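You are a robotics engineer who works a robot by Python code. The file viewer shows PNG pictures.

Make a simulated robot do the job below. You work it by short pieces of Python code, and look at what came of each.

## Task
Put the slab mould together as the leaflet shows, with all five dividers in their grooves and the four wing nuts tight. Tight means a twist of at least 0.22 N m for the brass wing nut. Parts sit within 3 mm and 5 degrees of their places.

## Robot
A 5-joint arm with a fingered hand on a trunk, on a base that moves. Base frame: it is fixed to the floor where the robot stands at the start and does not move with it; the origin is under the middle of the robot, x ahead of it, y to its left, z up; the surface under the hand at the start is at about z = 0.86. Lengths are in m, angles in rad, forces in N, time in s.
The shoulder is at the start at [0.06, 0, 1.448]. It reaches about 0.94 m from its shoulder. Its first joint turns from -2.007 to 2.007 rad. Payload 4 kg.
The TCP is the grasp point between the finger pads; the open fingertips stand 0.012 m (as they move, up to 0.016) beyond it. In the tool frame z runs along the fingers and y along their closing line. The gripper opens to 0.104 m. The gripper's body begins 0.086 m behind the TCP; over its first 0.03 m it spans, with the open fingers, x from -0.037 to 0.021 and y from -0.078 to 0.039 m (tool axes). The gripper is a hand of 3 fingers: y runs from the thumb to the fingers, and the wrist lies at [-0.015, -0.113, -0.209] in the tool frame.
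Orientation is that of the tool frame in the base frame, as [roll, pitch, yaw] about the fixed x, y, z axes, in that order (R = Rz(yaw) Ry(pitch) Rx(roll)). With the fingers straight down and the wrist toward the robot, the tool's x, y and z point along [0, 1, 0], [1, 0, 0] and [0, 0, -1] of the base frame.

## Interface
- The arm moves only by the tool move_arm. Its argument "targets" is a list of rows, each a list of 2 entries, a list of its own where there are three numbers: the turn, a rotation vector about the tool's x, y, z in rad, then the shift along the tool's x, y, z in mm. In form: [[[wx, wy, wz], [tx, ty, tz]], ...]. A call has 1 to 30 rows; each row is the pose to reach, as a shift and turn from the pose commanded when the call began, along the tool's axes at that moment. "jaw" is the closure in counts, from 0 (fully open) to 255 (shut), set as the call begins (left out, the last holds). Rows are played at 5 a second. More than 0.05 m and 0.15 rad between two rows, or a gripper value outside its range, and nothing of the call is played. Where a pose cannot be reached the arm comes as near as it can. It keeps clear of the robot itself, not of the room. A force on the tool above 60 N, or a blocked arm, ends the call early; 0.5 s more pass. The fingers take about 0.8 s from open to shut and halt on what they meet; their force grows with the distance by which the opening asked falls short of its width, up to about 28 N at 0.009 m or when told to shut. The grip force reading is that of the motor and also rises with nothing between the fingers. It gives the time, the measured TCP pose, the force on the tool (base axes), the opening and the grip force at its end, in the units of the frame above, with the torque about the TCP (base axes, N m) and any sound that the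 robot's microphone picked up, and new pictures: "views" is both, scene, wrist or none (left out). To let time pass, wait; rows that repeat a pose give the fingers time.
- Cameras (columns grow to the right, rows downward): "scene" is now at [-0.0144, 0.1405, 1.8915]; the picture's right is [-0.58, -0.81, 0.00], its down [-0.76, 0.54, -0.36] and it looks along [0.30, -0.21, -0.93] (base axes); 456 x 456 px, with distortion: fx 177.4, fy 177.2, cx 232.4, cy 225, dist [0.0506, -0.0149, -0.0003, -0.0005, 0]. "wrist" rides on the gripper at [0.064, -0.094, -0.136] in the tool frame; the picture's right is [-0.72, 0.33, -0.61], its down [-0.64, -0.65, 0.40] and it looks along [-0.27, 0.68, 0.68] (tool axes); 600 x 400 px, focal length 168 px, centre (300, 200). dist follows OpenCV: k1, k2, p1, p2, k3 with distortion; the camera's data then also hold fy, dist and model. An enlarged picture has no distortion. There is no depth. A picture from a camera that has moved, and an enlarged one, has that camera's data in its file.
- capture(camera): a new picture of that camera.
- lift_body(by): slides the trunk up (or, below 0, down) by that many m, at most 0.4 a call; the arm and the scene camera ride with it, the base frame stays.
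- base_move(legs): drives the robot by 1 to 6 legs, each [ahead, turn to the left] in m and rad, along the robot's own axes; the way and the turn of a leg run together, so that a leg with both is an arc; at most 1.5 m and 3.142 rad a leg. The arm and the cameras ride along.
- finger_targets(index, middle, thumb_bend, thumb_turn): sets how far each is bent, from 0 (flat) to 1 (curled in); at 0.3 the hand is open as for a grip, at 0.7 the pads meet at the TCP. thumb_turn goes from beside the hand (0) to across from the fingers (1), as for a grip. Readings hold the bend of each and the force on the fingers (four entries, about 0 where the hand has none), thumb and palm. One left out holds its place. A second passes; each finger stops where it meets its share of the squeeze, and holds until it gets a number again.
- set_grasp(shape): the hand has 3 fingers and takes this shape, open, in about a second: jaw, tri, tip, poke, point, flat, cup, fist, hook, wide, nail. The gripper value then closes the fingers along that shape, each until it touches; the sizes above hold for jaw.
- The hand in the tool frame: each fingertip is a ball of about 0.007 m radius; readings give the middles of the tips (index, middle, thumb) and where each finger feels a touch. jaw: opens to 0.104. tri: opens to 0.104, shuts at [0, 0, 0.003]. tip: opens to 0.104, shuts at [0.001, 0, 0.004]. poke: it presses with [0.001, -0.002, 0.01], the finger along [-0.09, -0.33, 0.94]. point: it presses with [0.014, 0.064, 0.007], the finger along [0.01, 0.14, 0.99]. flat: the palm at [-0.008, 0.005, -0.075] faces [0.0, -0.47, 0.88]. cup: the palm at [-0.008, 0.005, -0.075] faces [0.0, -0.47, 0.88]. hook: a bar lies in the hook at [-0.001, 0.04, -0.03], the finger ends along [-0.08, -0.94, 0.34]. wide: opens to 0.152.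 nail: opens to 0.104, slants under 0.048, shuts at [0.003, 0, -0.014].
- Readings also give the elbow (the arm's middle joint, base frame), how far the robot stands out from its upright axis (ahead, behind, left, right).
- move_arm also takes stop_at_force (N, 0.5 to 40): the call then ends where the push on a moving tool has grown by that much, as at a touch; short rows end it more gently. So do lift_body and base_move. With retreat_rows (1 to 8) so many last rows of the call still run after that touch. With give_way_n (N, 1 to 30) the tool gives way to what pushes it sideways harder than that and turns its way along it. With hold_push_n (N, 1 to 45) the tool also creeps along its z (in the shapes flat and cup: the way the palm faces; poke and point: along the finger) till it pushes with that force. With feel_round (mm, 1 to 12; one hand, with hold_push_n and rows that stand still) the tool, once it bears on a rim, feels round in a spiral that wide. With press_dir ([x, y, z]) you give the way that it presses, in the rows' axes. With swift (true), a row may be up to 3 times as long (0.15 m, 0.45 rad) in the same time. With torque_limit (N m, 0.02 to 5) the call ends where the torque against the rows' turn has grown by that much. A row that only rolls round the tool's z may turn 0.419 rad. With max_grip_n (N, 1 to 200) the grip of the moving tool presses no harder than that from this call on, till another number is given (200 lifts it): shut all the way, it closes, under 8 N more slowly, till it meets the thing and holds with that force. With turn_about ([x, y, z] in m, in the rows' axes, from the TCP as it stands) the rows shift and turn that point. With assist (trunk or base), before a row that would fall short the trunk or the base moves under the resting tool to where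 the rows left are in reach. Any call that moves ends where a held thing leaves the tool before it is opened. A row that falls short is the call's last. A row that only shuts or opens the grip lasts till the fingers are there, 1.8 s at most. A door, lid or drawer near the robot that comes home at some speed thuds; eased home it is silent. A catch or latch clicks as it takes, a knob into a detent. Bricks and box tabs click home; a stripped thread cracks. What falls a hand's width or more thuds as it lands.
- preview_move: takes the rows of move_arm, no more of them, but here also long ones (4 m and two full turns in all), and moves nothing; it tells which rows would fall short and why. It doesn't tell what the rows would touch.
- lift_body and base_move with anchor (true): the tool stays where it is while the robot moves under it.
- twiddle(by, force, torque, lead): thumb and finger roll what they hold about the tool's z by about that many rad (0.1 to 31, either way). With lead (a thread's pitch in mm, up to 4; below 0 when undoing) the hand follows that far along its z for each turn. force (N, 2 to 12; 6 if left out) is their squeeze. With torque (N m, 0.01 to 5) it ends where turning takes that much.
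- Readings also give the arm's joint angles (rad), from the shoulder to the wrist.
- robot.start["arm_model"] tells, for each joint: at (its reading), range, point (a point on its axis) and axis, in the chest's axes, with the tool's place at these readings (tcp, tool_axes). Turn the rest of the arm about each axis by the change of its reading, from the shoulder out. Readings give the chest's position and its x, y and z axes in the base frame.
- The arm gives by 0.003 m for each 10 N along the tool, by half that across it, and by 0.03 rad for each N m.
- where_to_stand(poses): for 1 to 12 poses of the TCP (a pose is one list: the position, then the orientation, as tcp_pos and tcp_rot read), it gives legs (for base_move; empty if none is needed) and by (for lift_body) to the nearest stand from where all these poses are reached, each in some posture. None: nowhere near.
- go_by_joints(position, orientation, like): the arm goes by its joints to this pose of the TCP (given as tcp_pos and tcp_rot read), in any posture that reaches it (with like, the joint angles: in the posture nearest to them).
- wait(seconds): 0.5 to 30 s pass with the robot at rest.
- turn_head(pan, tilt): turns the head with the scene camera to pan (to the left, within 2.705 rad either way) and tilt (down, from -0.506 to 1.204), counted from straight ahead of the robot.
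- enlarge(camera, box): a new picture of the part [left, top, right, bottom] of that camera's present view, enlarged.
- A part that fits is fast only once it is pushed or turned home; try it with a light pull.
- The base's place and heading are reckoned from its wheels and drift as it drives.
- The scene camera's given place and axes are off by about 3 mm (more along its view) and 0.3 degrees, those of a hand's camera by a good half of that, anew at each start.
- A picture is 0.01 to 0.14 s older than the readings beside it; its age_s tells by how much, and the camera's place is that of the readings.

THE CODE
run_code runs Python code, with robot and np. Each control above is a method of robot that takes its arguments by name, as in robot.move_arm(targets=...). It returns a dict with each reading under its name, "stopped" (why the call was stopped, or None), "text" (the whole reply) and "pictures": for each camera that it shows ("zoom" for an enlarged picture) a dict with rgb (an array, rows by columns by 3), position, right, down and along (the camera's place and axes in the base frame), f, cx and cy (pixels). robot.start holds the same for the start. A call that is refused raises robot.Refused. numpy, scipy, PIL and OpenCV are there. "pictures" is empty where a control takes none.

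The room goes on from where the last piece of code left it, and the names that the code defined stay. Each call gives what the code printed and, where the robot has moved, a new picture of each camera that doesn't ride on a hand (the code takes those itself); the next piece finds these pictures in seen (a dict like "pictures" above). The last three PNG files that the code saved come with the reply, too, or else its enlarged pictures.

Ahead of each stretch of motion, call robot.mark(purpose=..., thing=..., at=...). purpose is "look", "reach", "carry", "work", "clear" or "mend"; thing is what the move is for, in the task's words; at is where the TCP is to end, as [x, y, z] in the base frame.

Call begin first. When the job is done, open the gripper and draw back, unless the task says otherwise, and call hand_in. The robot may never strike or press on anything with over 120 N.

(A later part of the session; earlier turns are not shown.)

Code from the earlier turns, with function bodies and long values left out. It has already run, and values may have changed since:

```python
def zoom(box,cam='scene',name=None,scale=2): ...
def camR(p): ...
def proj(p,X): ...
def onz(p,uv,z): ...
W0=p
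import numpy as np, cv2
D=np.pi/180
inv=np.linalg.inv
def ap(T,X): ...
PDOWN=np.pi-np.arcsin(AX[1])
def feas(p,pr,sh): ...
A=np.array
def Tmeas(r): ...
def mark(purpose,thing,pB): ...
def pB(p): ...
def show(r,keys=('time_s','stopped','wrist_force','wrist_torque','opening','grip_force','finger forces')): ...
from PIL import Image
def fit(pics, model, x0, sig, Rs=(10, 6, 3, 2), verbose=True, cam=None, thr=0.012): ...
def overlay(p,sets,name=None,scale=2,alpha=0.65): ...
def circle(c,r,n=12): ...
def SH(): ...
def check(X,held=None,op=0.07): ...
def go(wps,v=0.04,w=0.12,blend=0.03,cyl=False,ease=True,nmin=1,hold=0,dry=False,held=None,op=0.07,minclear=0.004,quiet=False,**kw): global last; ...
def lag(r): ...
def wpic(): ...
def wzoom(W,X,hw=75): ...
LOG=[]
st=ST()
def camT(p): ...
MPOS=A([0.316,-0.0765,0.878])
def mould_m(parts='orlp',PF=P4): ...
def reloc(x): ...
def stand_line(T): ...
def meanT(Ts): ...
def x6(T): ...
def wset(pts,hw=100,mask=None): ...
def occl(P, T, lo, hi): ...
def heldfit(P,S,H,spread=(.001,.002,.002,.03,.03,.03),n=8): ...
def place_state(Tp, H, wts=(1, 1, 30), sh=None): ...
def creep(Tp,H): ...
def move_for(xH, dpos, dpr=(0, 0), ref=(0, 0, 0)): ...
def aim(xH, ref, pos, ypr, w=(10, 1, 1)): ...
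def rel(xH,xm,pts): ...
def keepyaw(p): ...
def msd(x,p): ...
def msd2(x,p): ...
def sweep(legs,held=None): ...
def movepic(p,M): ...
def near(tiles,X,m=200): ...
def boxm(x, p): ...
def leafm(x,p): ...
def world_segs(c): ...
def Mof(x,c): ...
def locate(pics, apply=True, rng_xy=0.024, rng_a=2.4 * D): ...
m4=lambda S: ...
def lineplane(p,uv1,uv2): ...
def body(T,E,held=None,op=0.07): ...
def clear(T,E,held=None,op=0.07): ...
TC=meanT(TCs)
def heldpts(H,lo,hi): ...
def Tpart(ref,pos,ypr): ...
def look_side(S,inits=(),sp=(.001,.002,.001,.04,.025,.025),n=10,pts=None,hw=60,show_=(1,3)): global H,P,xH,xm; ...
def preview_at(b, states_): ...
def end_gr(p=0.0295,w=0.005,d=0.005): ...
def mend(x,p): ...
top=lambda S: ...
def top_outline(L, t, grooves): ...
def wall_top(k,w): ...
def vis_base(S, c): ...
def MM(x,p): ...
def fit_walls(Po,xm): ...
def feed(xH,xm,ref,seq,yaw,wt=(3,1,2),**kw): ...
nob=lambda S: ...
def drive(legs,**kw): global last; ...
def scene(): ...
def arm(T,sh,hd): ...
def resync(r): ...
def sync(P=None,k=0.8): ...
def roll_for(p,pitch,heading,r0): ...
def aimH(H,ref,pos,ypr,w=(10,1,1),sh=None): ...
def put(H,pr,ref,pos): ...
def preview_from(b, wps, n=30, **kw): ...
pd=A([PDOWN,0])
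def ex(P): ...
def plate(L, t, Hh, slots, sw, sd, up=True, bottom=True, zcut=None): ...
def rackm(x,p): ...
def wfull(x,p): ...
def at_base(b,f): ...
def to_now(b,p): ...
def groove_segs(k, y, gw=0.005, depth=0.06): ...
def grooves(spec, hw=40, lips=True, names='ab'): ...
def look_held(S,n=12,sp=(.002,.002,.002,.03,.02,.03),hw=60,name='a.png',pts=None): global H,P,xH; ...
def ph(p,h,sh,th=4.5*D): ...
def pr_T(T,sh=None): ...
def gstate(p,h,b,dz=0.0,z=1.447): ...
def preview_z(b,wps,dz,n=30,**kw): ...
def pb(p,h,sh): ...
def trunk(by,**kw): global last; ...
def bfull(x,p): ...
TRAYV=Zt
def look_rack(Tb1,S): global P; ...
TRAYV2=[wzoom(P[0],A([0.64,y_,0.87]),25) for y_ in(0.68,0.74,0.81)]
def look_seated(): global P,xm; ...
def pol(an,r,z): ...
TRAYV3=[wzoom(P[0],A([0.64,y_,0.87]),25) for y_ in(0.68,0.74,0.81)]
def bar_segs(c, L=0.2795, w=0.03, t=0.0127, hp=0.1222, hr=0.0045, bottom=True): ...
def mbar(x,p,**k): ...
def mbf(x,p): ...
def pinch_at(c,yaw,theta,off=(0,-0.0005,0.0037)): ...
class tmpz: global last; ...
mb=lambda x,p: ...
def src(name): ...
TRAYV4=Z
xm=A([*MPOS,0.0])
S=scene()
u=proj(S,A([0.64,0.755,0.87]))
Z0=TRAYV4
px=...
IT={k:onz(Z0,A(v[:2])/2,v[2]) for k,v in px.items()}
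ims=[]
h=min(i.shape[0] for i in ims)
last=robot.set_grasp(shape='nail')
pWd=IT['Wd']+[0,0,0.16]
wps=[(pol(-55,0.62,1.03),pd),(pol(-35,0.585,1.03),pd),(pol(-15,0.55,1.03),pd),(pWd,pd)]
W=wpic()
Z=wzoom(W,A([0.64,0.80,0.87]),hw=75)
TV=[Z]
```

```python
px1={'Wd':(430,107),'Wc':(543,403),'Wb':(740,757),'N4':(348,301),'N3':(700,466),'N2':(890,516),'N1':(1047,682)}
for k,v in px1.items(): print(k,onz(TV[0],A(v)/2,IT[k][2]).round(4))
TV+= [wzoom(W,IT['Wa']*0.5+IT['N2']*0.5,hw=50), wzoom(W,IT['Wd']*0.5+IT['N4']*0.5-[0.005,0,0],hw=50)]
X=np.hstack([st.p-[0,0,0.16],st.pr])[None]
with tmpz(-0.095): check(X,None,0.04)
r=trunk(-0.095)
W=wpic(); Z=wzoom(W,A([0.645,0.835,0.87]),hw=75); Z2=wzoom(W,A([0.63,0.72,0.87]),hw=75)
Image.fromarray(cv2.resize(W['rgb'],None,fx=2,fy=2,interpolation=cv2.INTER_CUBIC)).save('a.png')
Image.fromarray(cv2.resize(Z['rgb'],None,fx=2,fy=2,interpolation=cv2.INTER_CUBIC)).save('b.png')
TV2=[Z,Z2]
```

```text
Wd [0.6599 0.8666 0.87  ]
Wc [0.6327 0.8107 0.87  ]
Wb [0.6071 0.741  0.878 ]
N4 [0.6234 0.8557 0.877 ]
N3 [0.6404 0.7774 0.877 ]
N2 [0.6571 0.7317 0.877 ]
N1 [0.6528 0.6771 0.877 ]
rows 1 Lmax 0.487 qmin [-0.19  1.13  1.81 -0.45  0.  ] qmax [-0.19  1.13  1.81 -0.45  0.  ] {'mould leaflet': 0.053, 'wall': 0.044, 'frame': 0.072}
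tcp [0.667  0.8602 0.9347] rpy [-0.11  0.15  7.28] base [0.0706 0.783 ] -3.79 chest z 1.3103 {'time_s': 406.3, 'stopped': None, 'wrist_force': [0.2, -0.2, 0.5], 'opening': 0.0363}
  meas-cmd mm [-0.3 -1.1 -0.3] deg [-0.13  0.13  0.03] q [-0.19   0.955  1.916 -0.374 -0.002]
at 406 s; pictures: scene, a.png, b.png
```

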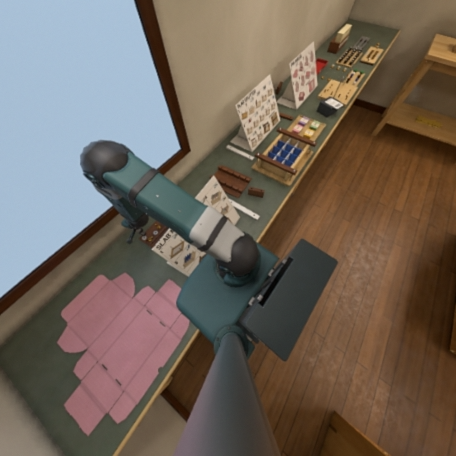

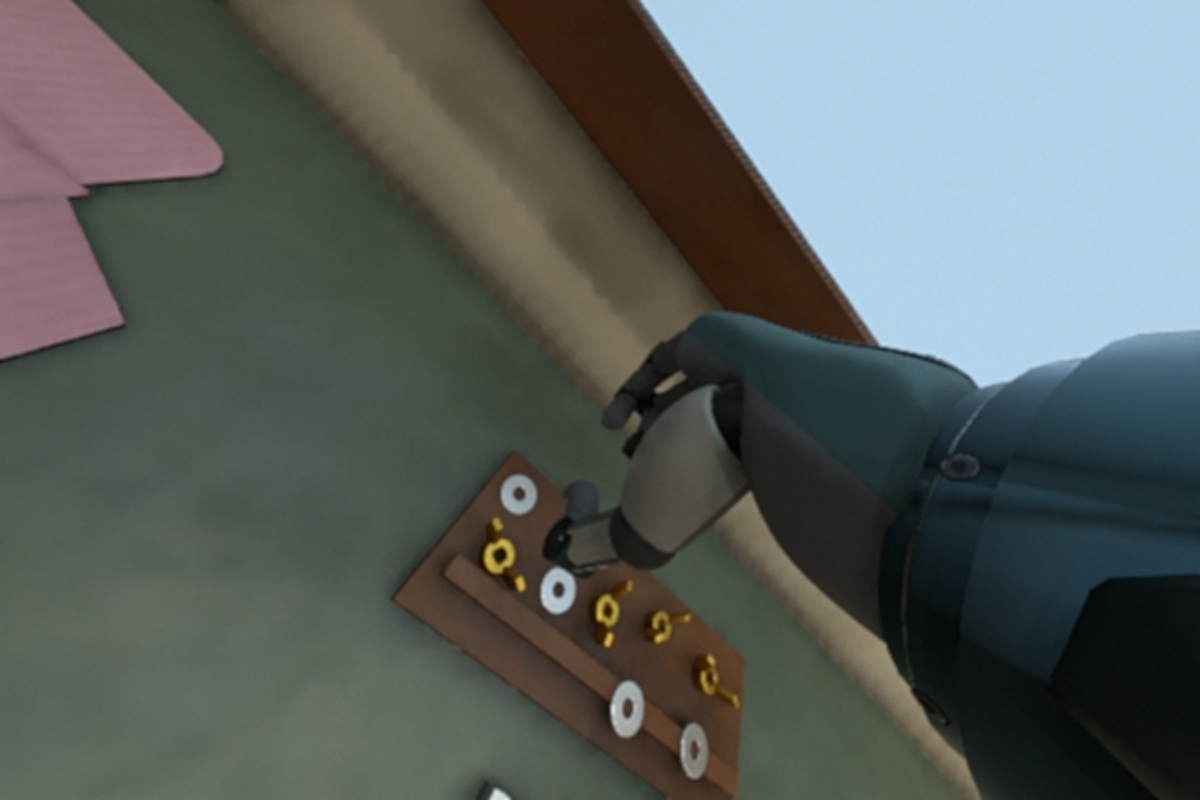

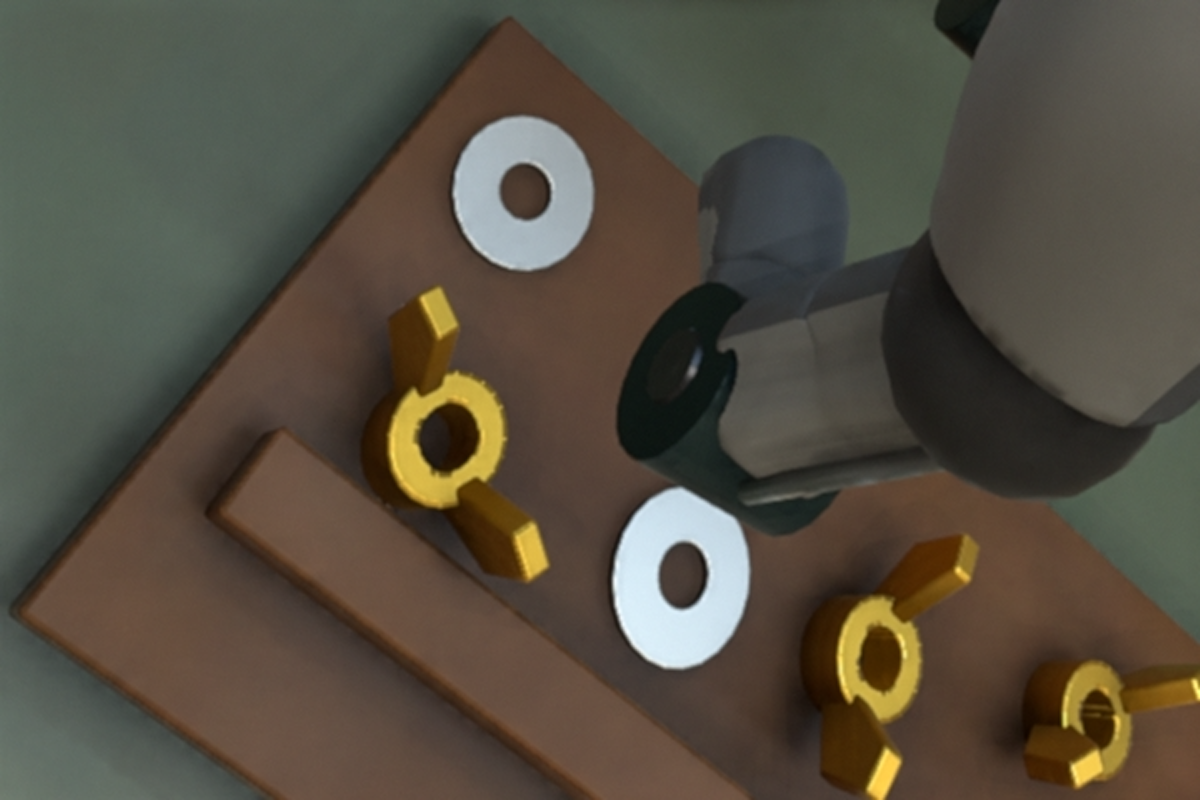

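```python
def washer_segs(c,R=0.0123,r=0.0043): return np.vstack([circle(c,R,24),circle(c,r,12)])
for k,v in px1.items(): IT[k]=onz(TV[0],A(v)/2,IT[k][2])
IT['Wa']=IT['Wa']+[-0.0068,0.004,0]
px2={'Wd':(524,192),'Wc':(682,576),'N4':(448,439),'N3':(882,658),'N2':(1098,719)}
def tri2(ps,us):
    M=np.zeros((3,3)); b=np.zeros(3)
    for p,u in zip(ps,us):
        d=camR(p)@A([(u[0]-p['cx'])/p['f'],(u[1]-p['cy'])/p['f'],1]); d/=np.linalg.norm(d); Q=np.eye(3)-np.outer(d,d); M+=Q; b+=Q@p['position']
    return np.linalg.solve(M,b)
for k in px2: print(k,tri2([TV[0],TV2[0]],[A(px1[k])/2,A(px2[k])/2]).round(4))
for nm,a,b in [('N4 wingA',(335,210),(440,312)),('N4 wingB',(400,385),(533,552)),('N3 wingA',(770,389),(966,558)),('N3 wingB',(680,553),(881,773)),('rail0',(217,296),(284,428)),('rail1',(165,356),(213,509)),('tray',(17,427),(17,607))]:
    print(nm,tri2([TV[0],TV2[0]],[A(a)/2,A(b)/2]).round(4))
Tw=camT(W)@inv(TC)
def ontool(p,u,x):
    o=ap(inv(Tw),p['position']); d=Tw[:3,:3].T@camR(p)@A([(u[0]-p['cx'])/p['f'],(u[1]-p['cy'])/p['f'],1]); return o+d*(x-o[0])/d[0]
for nm,u,x in [('tip',(773,208),0.001),('knuckle',(680,365),0.012),('knuckle lo',(630,370),0.012),('knuckle lo2',(700,288),0.012),('knuckle back',(630,450),0.012),('far',(790,535),-0.01),('nail',(705,210),0.003)]:
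    print(nm,ontool(TV2[0],A(u)/2,x).round(4))
Zt=wzoom(W,ap(Tw,[0,0,-0.012]),hw=45); Image.fromarray(cv2.resize(Zt['rgb'],None,fx=2,fy=2,interpolation=cv2.INTER_CUBIC)).save('a.png')
```

```text
Wd [0.6576 0.8674 0.8768]
Wc [0.6317 0.8126 0.8751]
N4 [0.6212 0.8578 0.8877]
N3 [0.6394 0.78   0.8821]
N2 [0.6567 0.7336 0.8797]
N4 wingA [0.6273 0.8721 0.9011]
N4 wingB [0.6147 0.8437 0.8977]
N3 wingA [0.6556 0.779  0.8916]
N3 wingB [0.6243 0.7786 0.8898]
rail0 [0.6088 0.8766 0.8932]
rail1 [0.5993 0.8758 0.8872]
tray [0.5813 0.8861 0.8915]
tip [ 0.001  -0.0235 -0.0088]
knuckle [ 0.012  -0.0511 -0.0262]
knuckle lo [ 0.012  -0.0503 -0.0168]
knuckle lo2 [ 0.012  -0.043  -0.0234]
knuckle back [ 0.012  -0.0585 -0.0239]
far [-0.01   -0.0546 -0.0173]
nail [ 0.003  -0.0221  0.0036]
at 406 s; pictures: a.png
```

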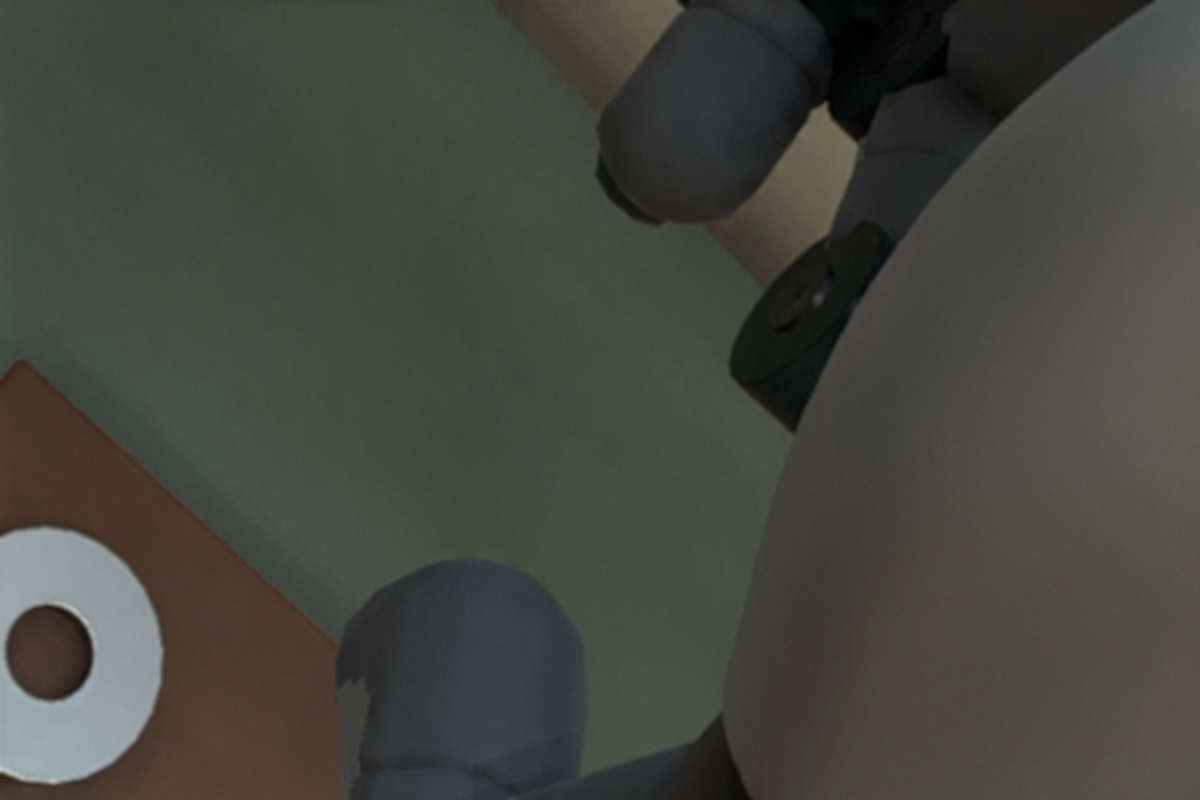

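```python
V=TRAYV3 if isinstance(TRAYV3,dict) else TRAYV3[0]
Image.fromarray(cv2.resize(V['rgb'],None,fx=2,fy=2,interpolation=cv2.INTER_CUBIC)).save('a.png')
V1=TRAYV if isinstance(TRAYV,dict) else TRAYV[0]
Image.fromarray(cv2.resize(V1['rgb'],None,fx=2,fy=2,interpolation=cv2.INTER_CUBIC)).save('b.png')
def ball(p,c,r,n=16):
    d=c-p['position']; d/=np.linalg.norm(d); a=np.cross(d,[0.3,0.5,0.8]); a/=np.linalg.norm(a); b=np.cross(d,a); t=np.linspace(0,2*np.pi,n+1); Pp=c+r*(np.cos(t)[:,None]*a+np.sin(t)[:,None]*b); return np.stack([Pp[:-1],Pp[1:]],1)
Zt=wzoom(W,ap(Tw,[0,-0.02,-0.012]),hw=66)
overlay(Zt,[np.vstack([ball(Zt,ap(Tw,q),0.007) for q in last['fingertips']])],'c.png')
```

```text
at 406 s; pictures: a.png, b.png, c.png
```

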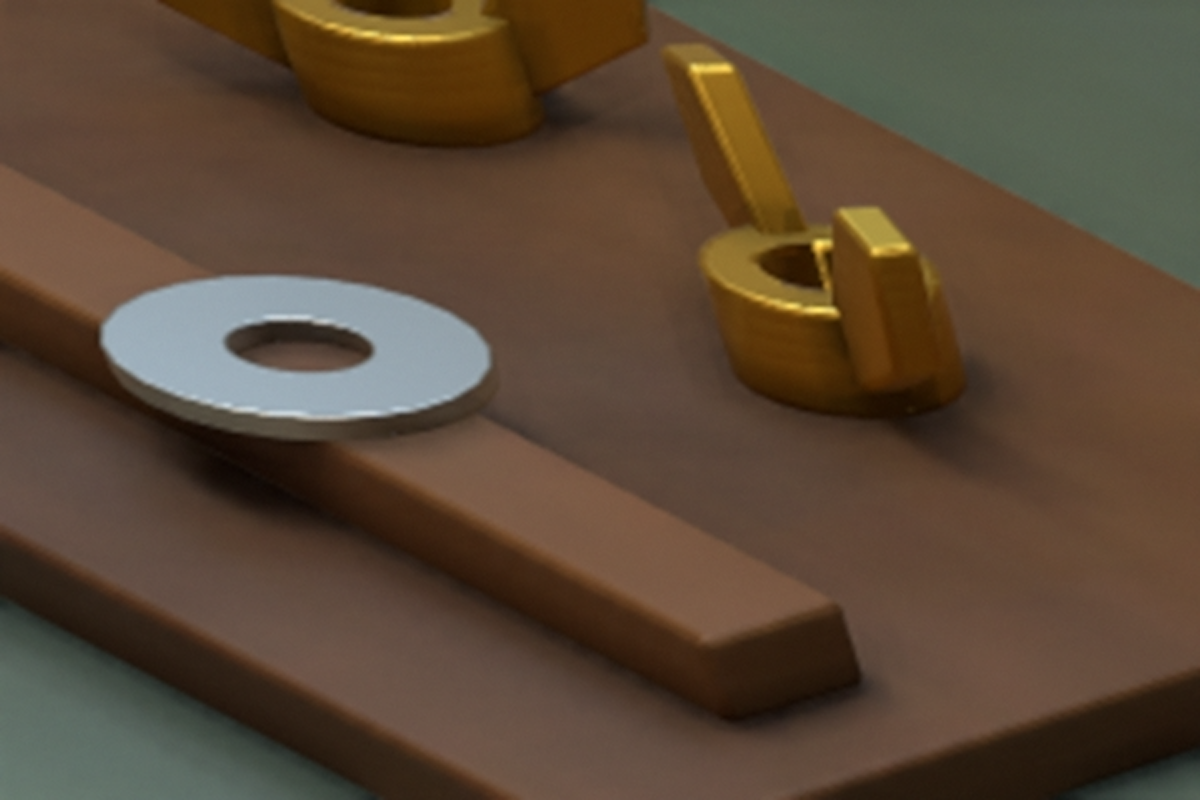

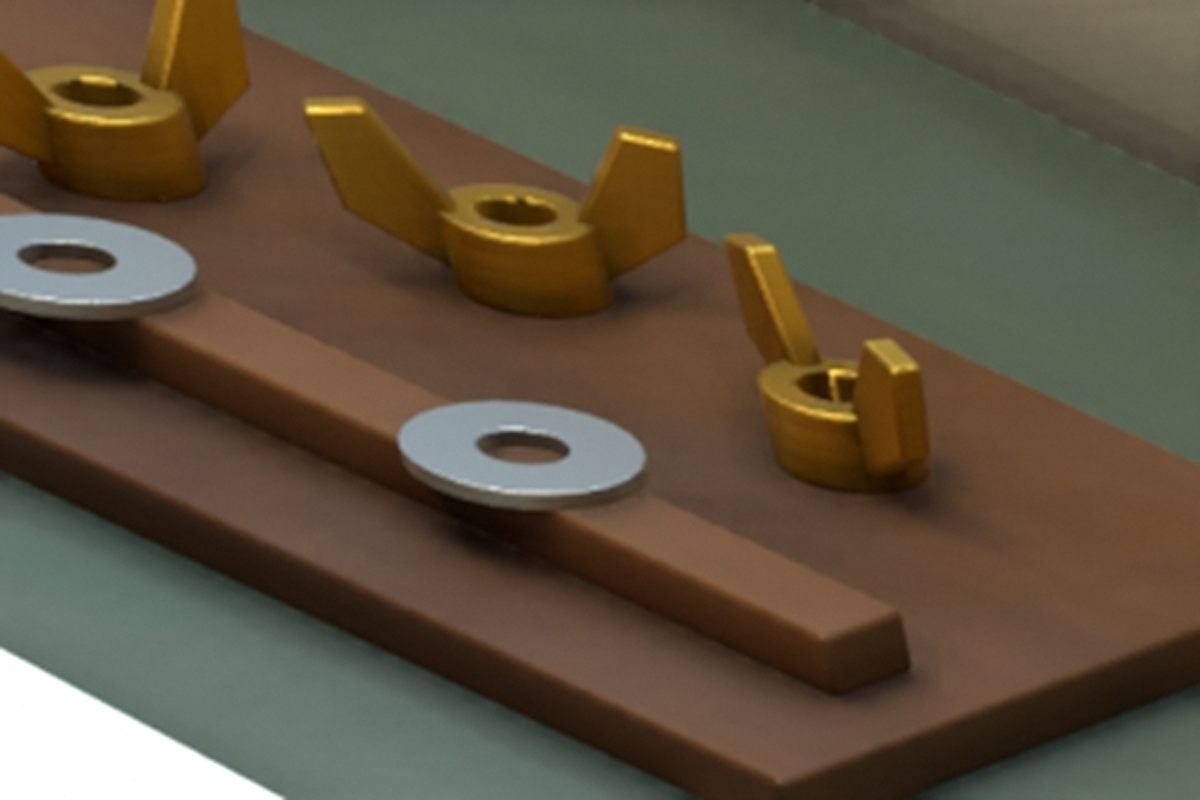

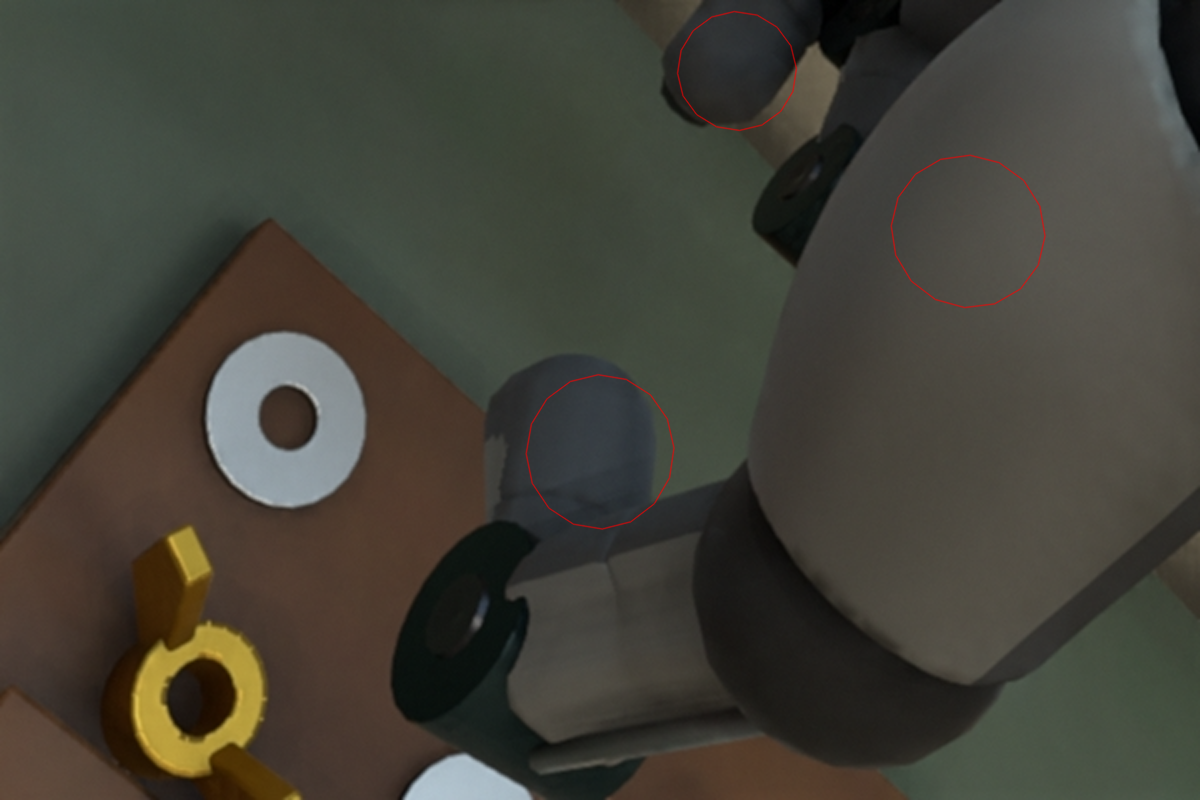

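```python
def ray(p,u): d=camR(p)@A([(u[0]-p['cx'])/p['f'],(u[1]-p['cy'])/p['f'],1]); return d/np.linalg.norm(d)
def zat(p,u,xy):
    d=ray(p,u); t=((A(xy[:2])-p['position'][:2])@d[:2])/(d[:2]@d[:2]); return p['position']+d*t
# triangulate between side views and top view
print('Wa',tri2([V,V1,TV[1]],[A([297,343])/2,A([522,447])/2,proj(TV[1],onz(W0,A([598,711])/2,0.876))]) if False else '')
for nm,a,b,c in [('Wb',(66,258),(740,757),None),('N1',(832,384),(1047,682),None),('N2',(516,209),(890,516),None),('N3',(97,90),(700,466),None)]:
    print(nm,tri2([V1,TV[0]],[A(a)/2,A(b)/2]).round(4))
c=onz(V,A([707,645])/2,0.8755); print('rail top',c.round(4),'bottom',zat(V,A([730,718])/2,c).round(4), 'other',onz(V,A([838,603])/2,0.8755).round(4))
c=onz(V,A([1000,742])/2,0.8695); print('tray',c.round(4),zat(V,A([1018,797])/2,c).round(4))
c=onz(V,A([320,417])/2,0.877); print('washer',c.round(4),zat(V,A([326,438])/2,c).round(4))
# nut N2 outline in its wing plane
n2=tri2([V1,TV[0]],[A([516,209])/2,A([890,516])/2])
for hdg in (-46,):
    e=A([np.cos(hdg*D),np.sin(hdg*D),0]); n=A([e[1],-e[0],0]); o=n2+n*0.0017
    for u in [(308,112),(362,106),(345,207),(443,262),(440,208),(582,219),(628,140),(680,145),(686,235),(612,277)]:
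        d=ray(V1,A(u)/2); X=V1['position']+d*((o-V1['position'])@n)/(d@n); print(u,(((X-n2)@e)*1000).round(1),((X[2]-n2[2])*1000).round(1))
c=onz(V1,A([530,245])/2,n2[2]); print('barrel',np.linalg.norm(c-n2),zat(V1,A([552,317])/2,c)[2]-n2[2])
```

```text
Wa 
Wb [0.6079 0.7412 0.8793]
N1 [0.6532 0.6782 0.8795]
N2 [0.6576 0.7324 0.8796]
N3 [0.6408 0.778  0.8798]
rail top [0.6149 0.6355 0.8755] bottom [0.6149 0.6355 0.8688] other [0.6264 0.6364 0.8755]
tray [0.6269 0.6218 0.8695] [0.627  0.6217 0.8642]
washer [0.6149 0.6752 0.877 ] [0.6148 0.6752 0.8752]
(308, 112) -17.7 10.3
(362, 106) -11.9 11.9
(345, 207) -16.6 -1.0
(443, 262) -7.8 -6.5
(440, 208) -6.6 0.4
(582, 219) 8.4 1.4
(628, 140) 15.4 12.3
(680, 145) 21.0 12.6
(686, 235) 19.5 1.1
(612, 277) 10.2 -5.7
barrel 0.009075637569205798 -0.009087566492903432
at 406 s; pictures: none, as the robot has not moved
```

```python
open('/workdir/runs/start0/lib20.py','w').write('''
def at(q,X,pr,sh=None):
    sh=SH() if sh is None else sh; X=A(X,float); p=X.copy(); pr=A(pr,float)
    for i in range(8): p=p+X-ap(feas(p,pr,sh),q)
    return p,pr
def prt(theta,roll=0.0): return A([PDOWN-theta*D,roll])
def save2(p,name): Image.fromarray(cv2.resize(p['rgb'],None,fx=2,fy=2,interpolation=cv2.INTER_CUBIC)).save(name)
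''')
exec(open('/workdir/runs/start0/lib20.py').read())
ZT=0.8695
IT['Wc']=onz(TV2[0],A(px2['Wc'])/2,ZT+0.0018); IT['Wd']=onz(TV2[0],A(px2['Wd'])/2,ZT+0.0018); IT['N4']=onz(TV2[0],A(px2['N4'])/2,ZT+0.01); IT['N3']=onz(TV2[0],A(px2['N3'])/2,ZT+0.01)
print({k:IT[k].round(4) for k in ('Wc','Wd','N4','N3')}, onz(TV[0],A(px1['Wc'])/2,ZT+0.0018))
mark('reach','washer',IT['Wc'])
p,pr=at([0.002,0.037,0.004],IT['Wc']+[0,0,0.032],prt(-10))
r=go([(p,pr)],v=0.03,op=0.06,jaw=100,nmin=4)
print({k:last[k] for k in ('opening','bend','fingertips')})
W=wpic(); Tw=camT(W)@inv(TC); Zt=wzoom(W,ap(Tw,[0,0.02,0.015]),hw=66)
overlay(Zt,[np.vstack([ball(Zt,ap(Tw,q),0.007) for q in last['fingertips']]),washer_segs(IT['Wc'])],'a.png')
```

```text
{'Wc': array([0.6332, 0.8108, 0.8713]), 'Wd': array([0.6601, 0.8658, 0.8713]), 'N4': array([0.6237, 0.8554, 0.8795]), 'N3': array([0.6407, 0.7783, 0.8795])} [0.6323 0.8112 0.8713]
rows 5 Lmax 0.456 qmin [-0.18  0.93  1.93 -0.37 -0.  ] qmax [-0.1   0.95  2.04 -0.3   0.  ] {'mould leaflet': 0.034, 'wall': 0.048, 'frame': 0.053}
tcp [0.5972 0.8067 0.913 ] rpy [-0.12  9.89  1.93] base [0.0707 0.7831] -3.78 chest z 1.3103 {'time_s': 407.8, 'stopped': None, 'wrist_force': [0.9, -0.4, -1.1], 'wrist_torque': [0.0, 0.0, 0.04], 'opening': 0.0632, 'grip_force': 0.0, 'finger forces': [0.1, 0.0, 0.0, 0.1, 0.0, 0.1]}
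   joints allow a turn about the tool's z of : [0.0, 0.0]
  meas-cmd mm [-0.4 -1.  -0.7] deg [-0.11 -0.11  0.15] q [-0.094  0.935  2.039 -0.305 -0.005]
{'opening': 0.0632, 'bend': [0.48, 0.93, 0.39, 1.0], 'fingertips': [[-0.0001, 0.0393, -0.0018], [-0.0094, -0.0035, -0.0471], [-0.0007, -0.0392, -0.0046]]}
at 408 s; pictures: scene, a.png
```

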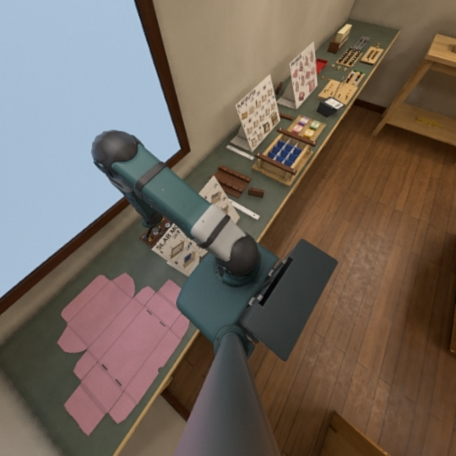

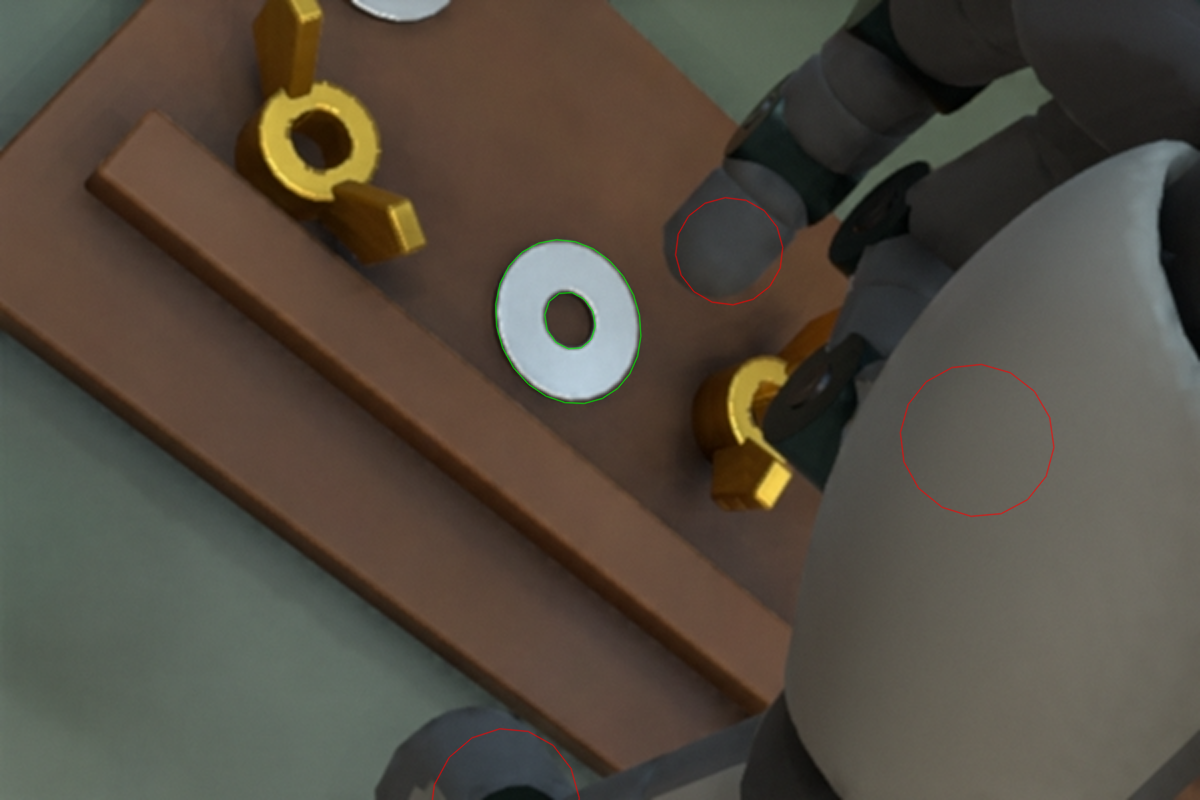

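```python
qi=A([0.0012,0.0393,-0.0018])
mark('work','washer',IT['Wc']+[0.025,0,0])
p1,pr=at(qi,IT['Wc']+[0,0.001,0.014],prt(-10)); p2,_=at(qi,IT['Wc']+[0,0.001,0.0],prt(-10))
r=go([(p1,pr)],v=0.02,op=0.063,quiet=True)
r=go([(p2,pr)],v=0.002,op=0.063,stop_at_force=2.0,ease=False)
print(ap(Tmeas(last),qi))
W=wpic(); Tw=camT(W)@inv(TC); Zt=wzoom(W,ap(Tw,[0,0.03,0.005]),hw=50)
overlay(Zt,[np.vstack([ball(Zt,ap(Tw,q),0.007) for q in last['fingertips']]),washer_segs(IT['Wc'],0.012)],'a.png')
```

```text
rows 7 Lmax 0.441 qmin [-0.1   1.    1.99 -0.36  0.  ] qmax [-0.1   1.04  2.01 -0.34  0.  ] {'mould leaflet': 0.023}
tcp [0.5947 0.8081 0.8831] rpy [-0.06  9.83  1.94] base [0.0705 0.7831] -3.79 chest z 1.3103 {'time_s': 410.5, 'stopped': "stopped in row 6: the force on the tool changed by as much as was asked; the commanded pose now lies on the row's line, as far along as the tool got", 'wrist_force': [-0.1, 0.7, 0.3], 'wrist_torque': [-0.04, -0.03, -0.01], 'opening': 0.0632, 'grip_force': 0.0, 'finger forces': [0.8, 0.0, 0.0, 0.1, 0.1, 0.0]}
   touch : [[0.003, 0.0391, 0.0063], None, None]
   joints allow a turn about the tool's z of : [0.0, 0.0]
   stopped in row 6 : the force on the tool changed by as much as was asked; the commanded pose now lies on the row's line, as far along as the tool got
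  meas-cmd mm [0. 0. 0.] deg [-0.02 -0.    0.  ] q [-0.099  1.021  2.    -0.354 -0.002]
[0.6337 0.8106 0.8782]
at 410 s; pictures: scene, a.png
```

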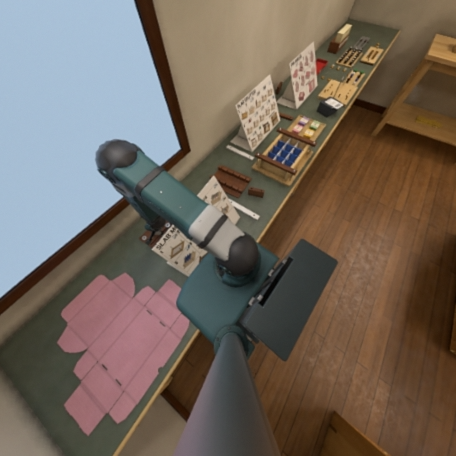

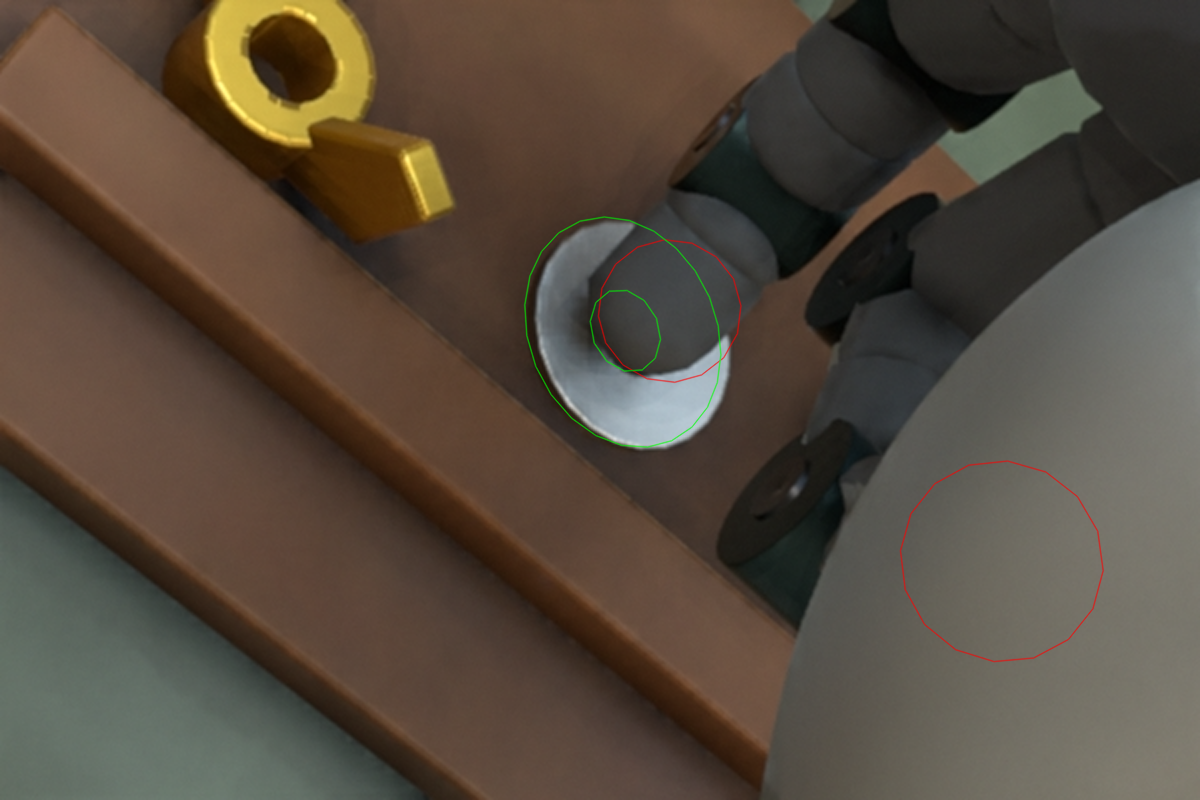

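```python
p0=st.p.copy()
r=go([(p0+[0.001,0,-0.0007],None),(p0+[0.026,0.001,-0.0007],None)],v=0.006,op=0.063,blend=0.001)
mark('reach','washer',IT['Wc']+[0.025,0,0])
r=go([(st.p+[0,0,0.016],None)],v=0.012,op=0.063,quiet=True)
W=wpic(); Zt=wzoom(W,IT['Wc']+[0.022,0,0],hw=50)
overlay(Zt,[washer_segs(IT['Wc']+[0.025,0.001,0],0.012)],'a.png')
```

```text
rows 6 Lmax 0.461 qmin [-0.1   1.02  1.91 -0.35 -0.  ] qmax [-0.1   1.04  1.99 -0.29 -0.  ] {'mould leaflet': 0.026, 'wall': 0.082, 'frame': 0.099}
tcp [0.6203 0.8086 0.8825] rpy [-0.06  9.83  1.94] base [0.0703 0.783 ] -3.79 chest z 1.3103 {'time_s': 412.0, 'stopped': None, 'wrist_force': [0.5, 0.6, 2.6], 'wrist_torque': [-0.01, -0.03, -0.01], 'opening': 0.0628, 'grip_force': 0.2, 'finger forces': [3.0, 0.0, 0.0, 0.1, 0.0, 0.0]}
   touch : [[0.0027, 0.0398, 0.0054], None, None]
   joints allow a turn about the tool's z of : [0.0, 0.0]
  meas-cmd mm [-0.5 -0.5  0.1] deg [-0.02 -0.   -0.02] q [-0.098  1.04   1.915 -0.29  -0.003]
at 413 s; pictures: scene, a.png
```

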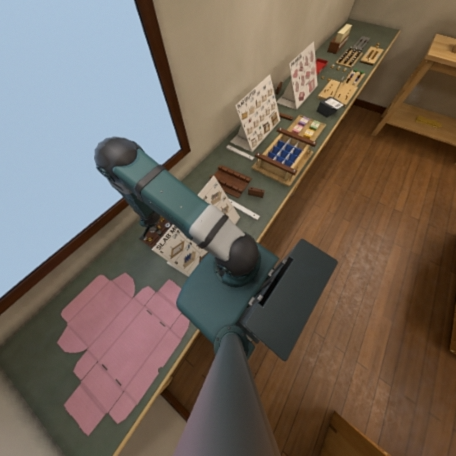

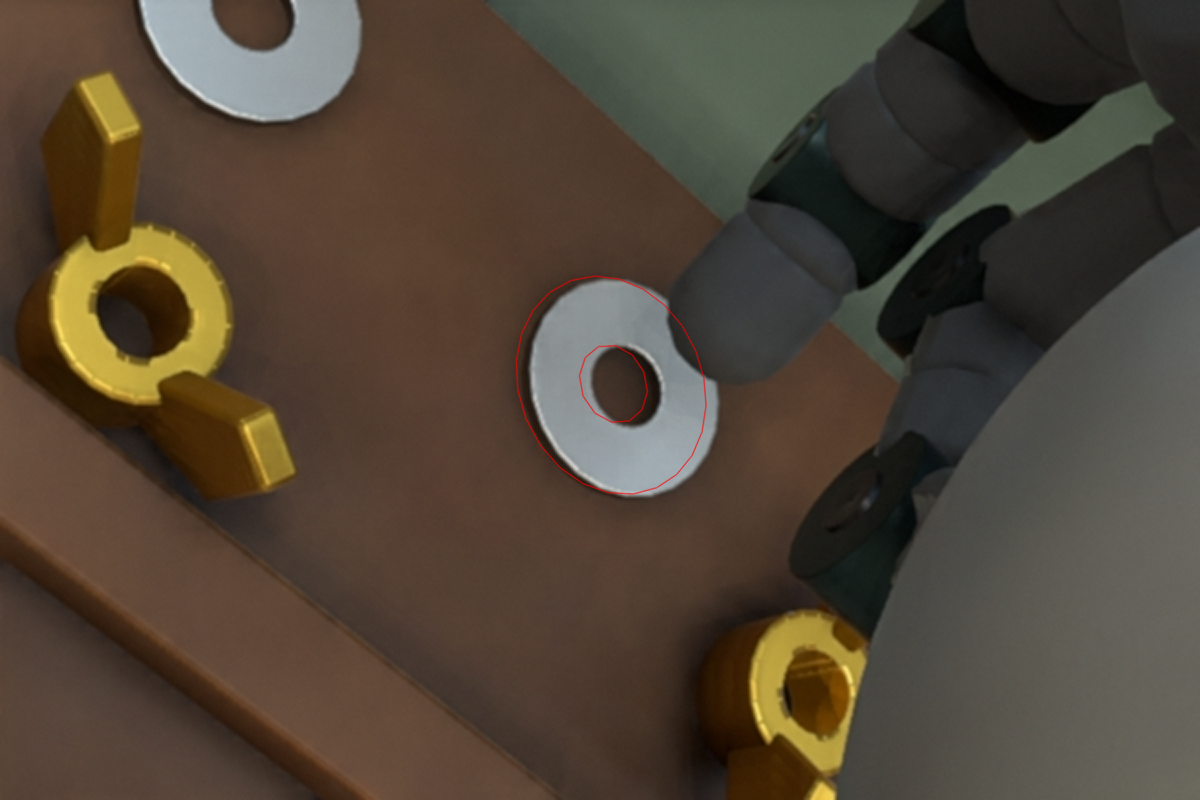

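```python
def fit_washer(P,c,Rs=(14,6,3),z=True):
    x=fit(P,lambda x,p:washer_segs(A([x[0],x[1],c[2]]),0.012,0.0042),c[:2],[.004,.004],Rs); return A([x[0],x[1],c[2]])
IT['Wc']=fit_washer([Zt],IT['Wc']+[0.0255,0,0])
qn=A([0.003,-0.001,-0.015])
p1,pr=at(qn,IT['Wc']+[0,0.0005,0.024],prt(0.6)); p2,_=at(qn,A([*IT['Wc'][:2],ZT])+[0,0.0005,0.012],prt(0.6))
r=go([(p1+[-0.004,0,0.003],pr),(p1,pr),(p2,pr)],v=0.012,w=0.06,op=0.04,jaw=170,blend=0.004)
print({k:last[k] for k in ('opening','bend','fingertips')})
W=wpic(); Tw=camT(W)@inv(TC); Zt=wzoom(W,ap(Tw,[0,-0.01,-0.008]),hw=60)
overlay(Zt,[np.vstack([ball(Zt,ap(Tw,q),0.007) for q in last['fingertips']]),washer_segs(IT['Wc'],0.012)],'a.png')
c=fit_washer([Zt],IT['Wc']); print(ap(inv(Tw),c))
```

```text
fit [0.6589 0.8105] sd [0.0001 0.0001] n 35 inl 26 med 0.55
rows 7 Lmax 0.476 qmin [-0.1   1.    1.85 -0.5  -0.  ] qmax [-0.09  1.14  1.94 -0.29 -0.  ] {'mould leaflet': 0.04, 'wall': 0.053, 'frame': 0.076}
tcp [0.6574 0.81   0.8649] rpy [-0.11 -0.21  1.83] base [0.0705 0.7831] -3.79 chest z 1.3103 {'time_s': 414.9, 'stopped': None, 'wrist_force': [0.0, -0.1, -0.2], 'wrist_torque': [0.0, -0.05, -0.02], 'opening': 0.0351, 'grip_force': 0.1, 'finger forces': [0.1, 0.1, 0.1, 0.0, 0.1, 0.0]}
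   joints allow a turn about the tool's z of : [0.0, 0.0]
  meas-cmd mm [-2.8  2.  -1.6] deg [-0.13  0.39  0.22] q [-0.094  1.136  1.852 -0.494 -0.005]
{'opening': 0.0351, 'bend': [0.68, 0.93, 0.47, 1.0], 'fingertips': [[0.002, 0.025, -0.0144], [-0.0094, -0.0035, -0.0471], [0.0009, -0.0259, -0.0143]]}
fit [0.658  0.8106] sd [0.0001 0.0001] n 34 inl 22 med 0.39
[ 0.0012 -0.0008 -0.0044]
at 415 s; pictures: scene, a.png
```

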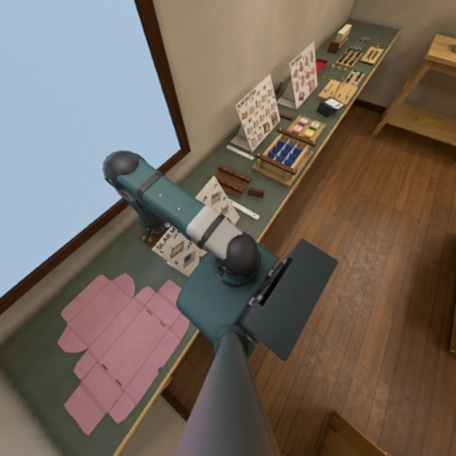

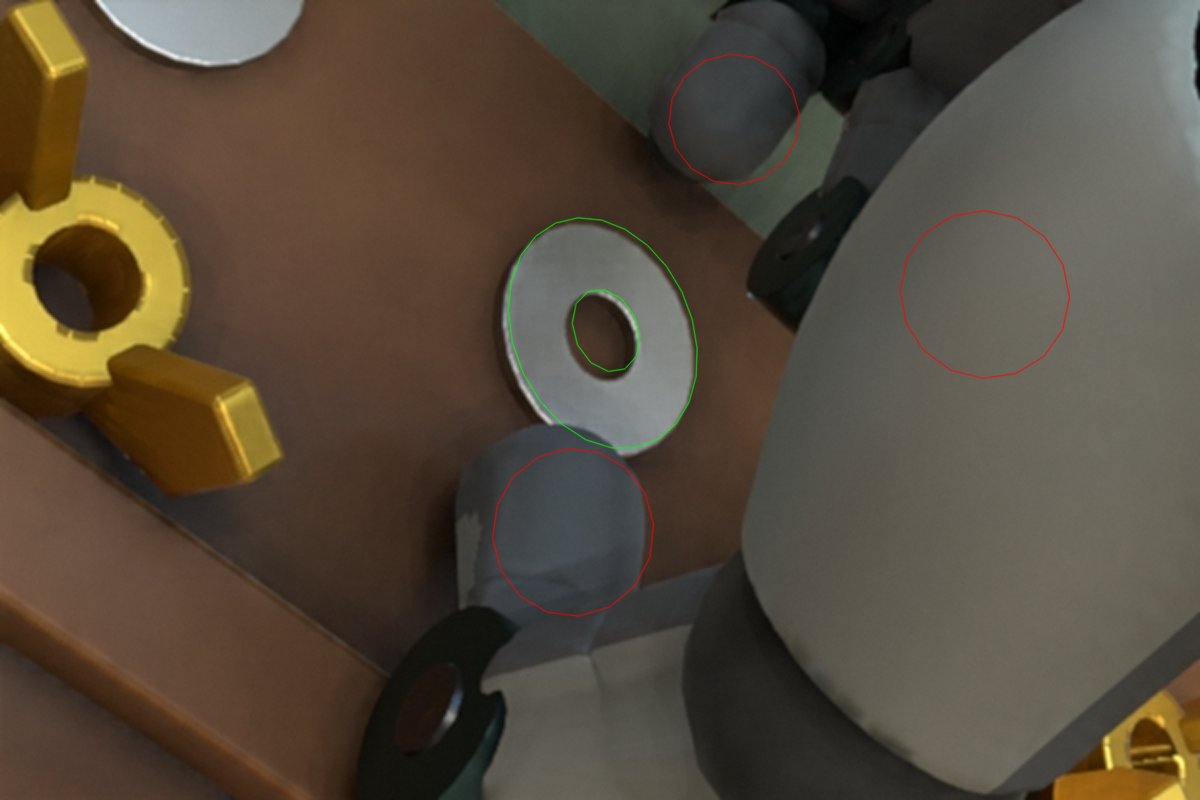

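```python
def push_rows(rows,**kw):
    global last
    r=robot.move_arm(targets=rows,**kw); last=r; LOG.append(r['text']); resync(r); show(r); return r
r=push_rows([[[0,0,0],[-1.8,0,0.5]]]+[[[0,0,0],[-1.8,0,1.0]]]*4,hold_push_n=3)
print(last['fingertips'])
```

```text
tcp [0.6584 0.806  0.8649] rpy [-0.29 -0.03  1.78] base [0.0703 0.7832] -3.79 chest z 1.3103 {'time_s': 416.4, 'stopped': None, 'wrist_force': [0.7, -0.6, 2.9], 'wrist_torque': [0.08, 0.11, -0.05], 'opening': 0.0348, 'grip_force': 0.0, 'finger forces': [0.1, 0.1, 0.1, 0.0, 3.3, 0.0]}
   mean force : [0.38, 0.52, 3.1]
   touch : [None, None, [0.0001, -0.043, -0.012]]
   joints allow a turn about the tool's z of : [0.0, 0.0]
[[0.002, 0.025, -0.0144], [-0.0094, -0.0035, -0.0471], [0.0024, -0.0254, -0.0152]]
at 416 s; pictures: scene
```

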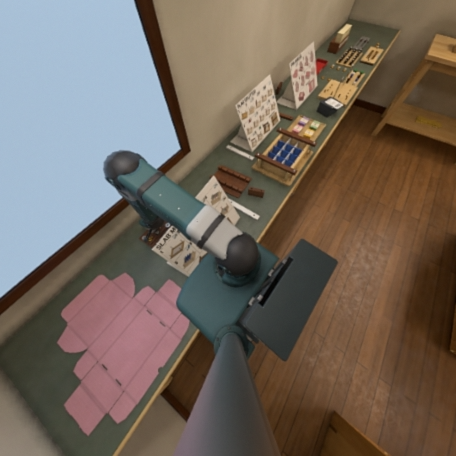

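```python
W=wpic(); Tw=camT(W)@inv(TC); Zt=wzoom(W,ap(Tw,[0,-0.01,-0.008]),hw=60)
c=fit_washer([Zt],IT['Wc']); print(c,ap(inv(Tw),c), Tw[:3,3])
for nm,u in [('rail edge',(200,540)),('tray edge',(560,58))]: print(nm,onz(Zt,A(u)/2,0.876 if 'rail' in nm else ZT))
overlay(Zt,[np.vstack([ball(Zt,ap(Tw,q),0.007) for q in last['fingertips']]),washer_segs(c,0.012)],'a.png',alpha=0.3)
Zt2=wzoom(W,ap(Tw,[0,0.012,-0.008]),hw=30); save2(Zt2,'b.png')
im=cv2.resize(Zt2['rgb'],None,fx=2,fy=2,interpolation=cv2.INTER_CUBIC); Image.fromarray((255*(im/255.)**0.55).astype(np.uint8)).save('b.png')
```

```text
fit [0.6578 0.8106] sd [0.0001 0.0001] n 34 inl 25 med 0.30
[0.6578 0.8106 0.8713] [ 0.0036 -0.0013 -0.006 ] [0.6592 0.807  0.8653]
rail edge [0.6144 0.8342 0.876 ]
tray edge [0.683  0.827  0.8695]
at 416 s; pictures: a.png, b.png
```

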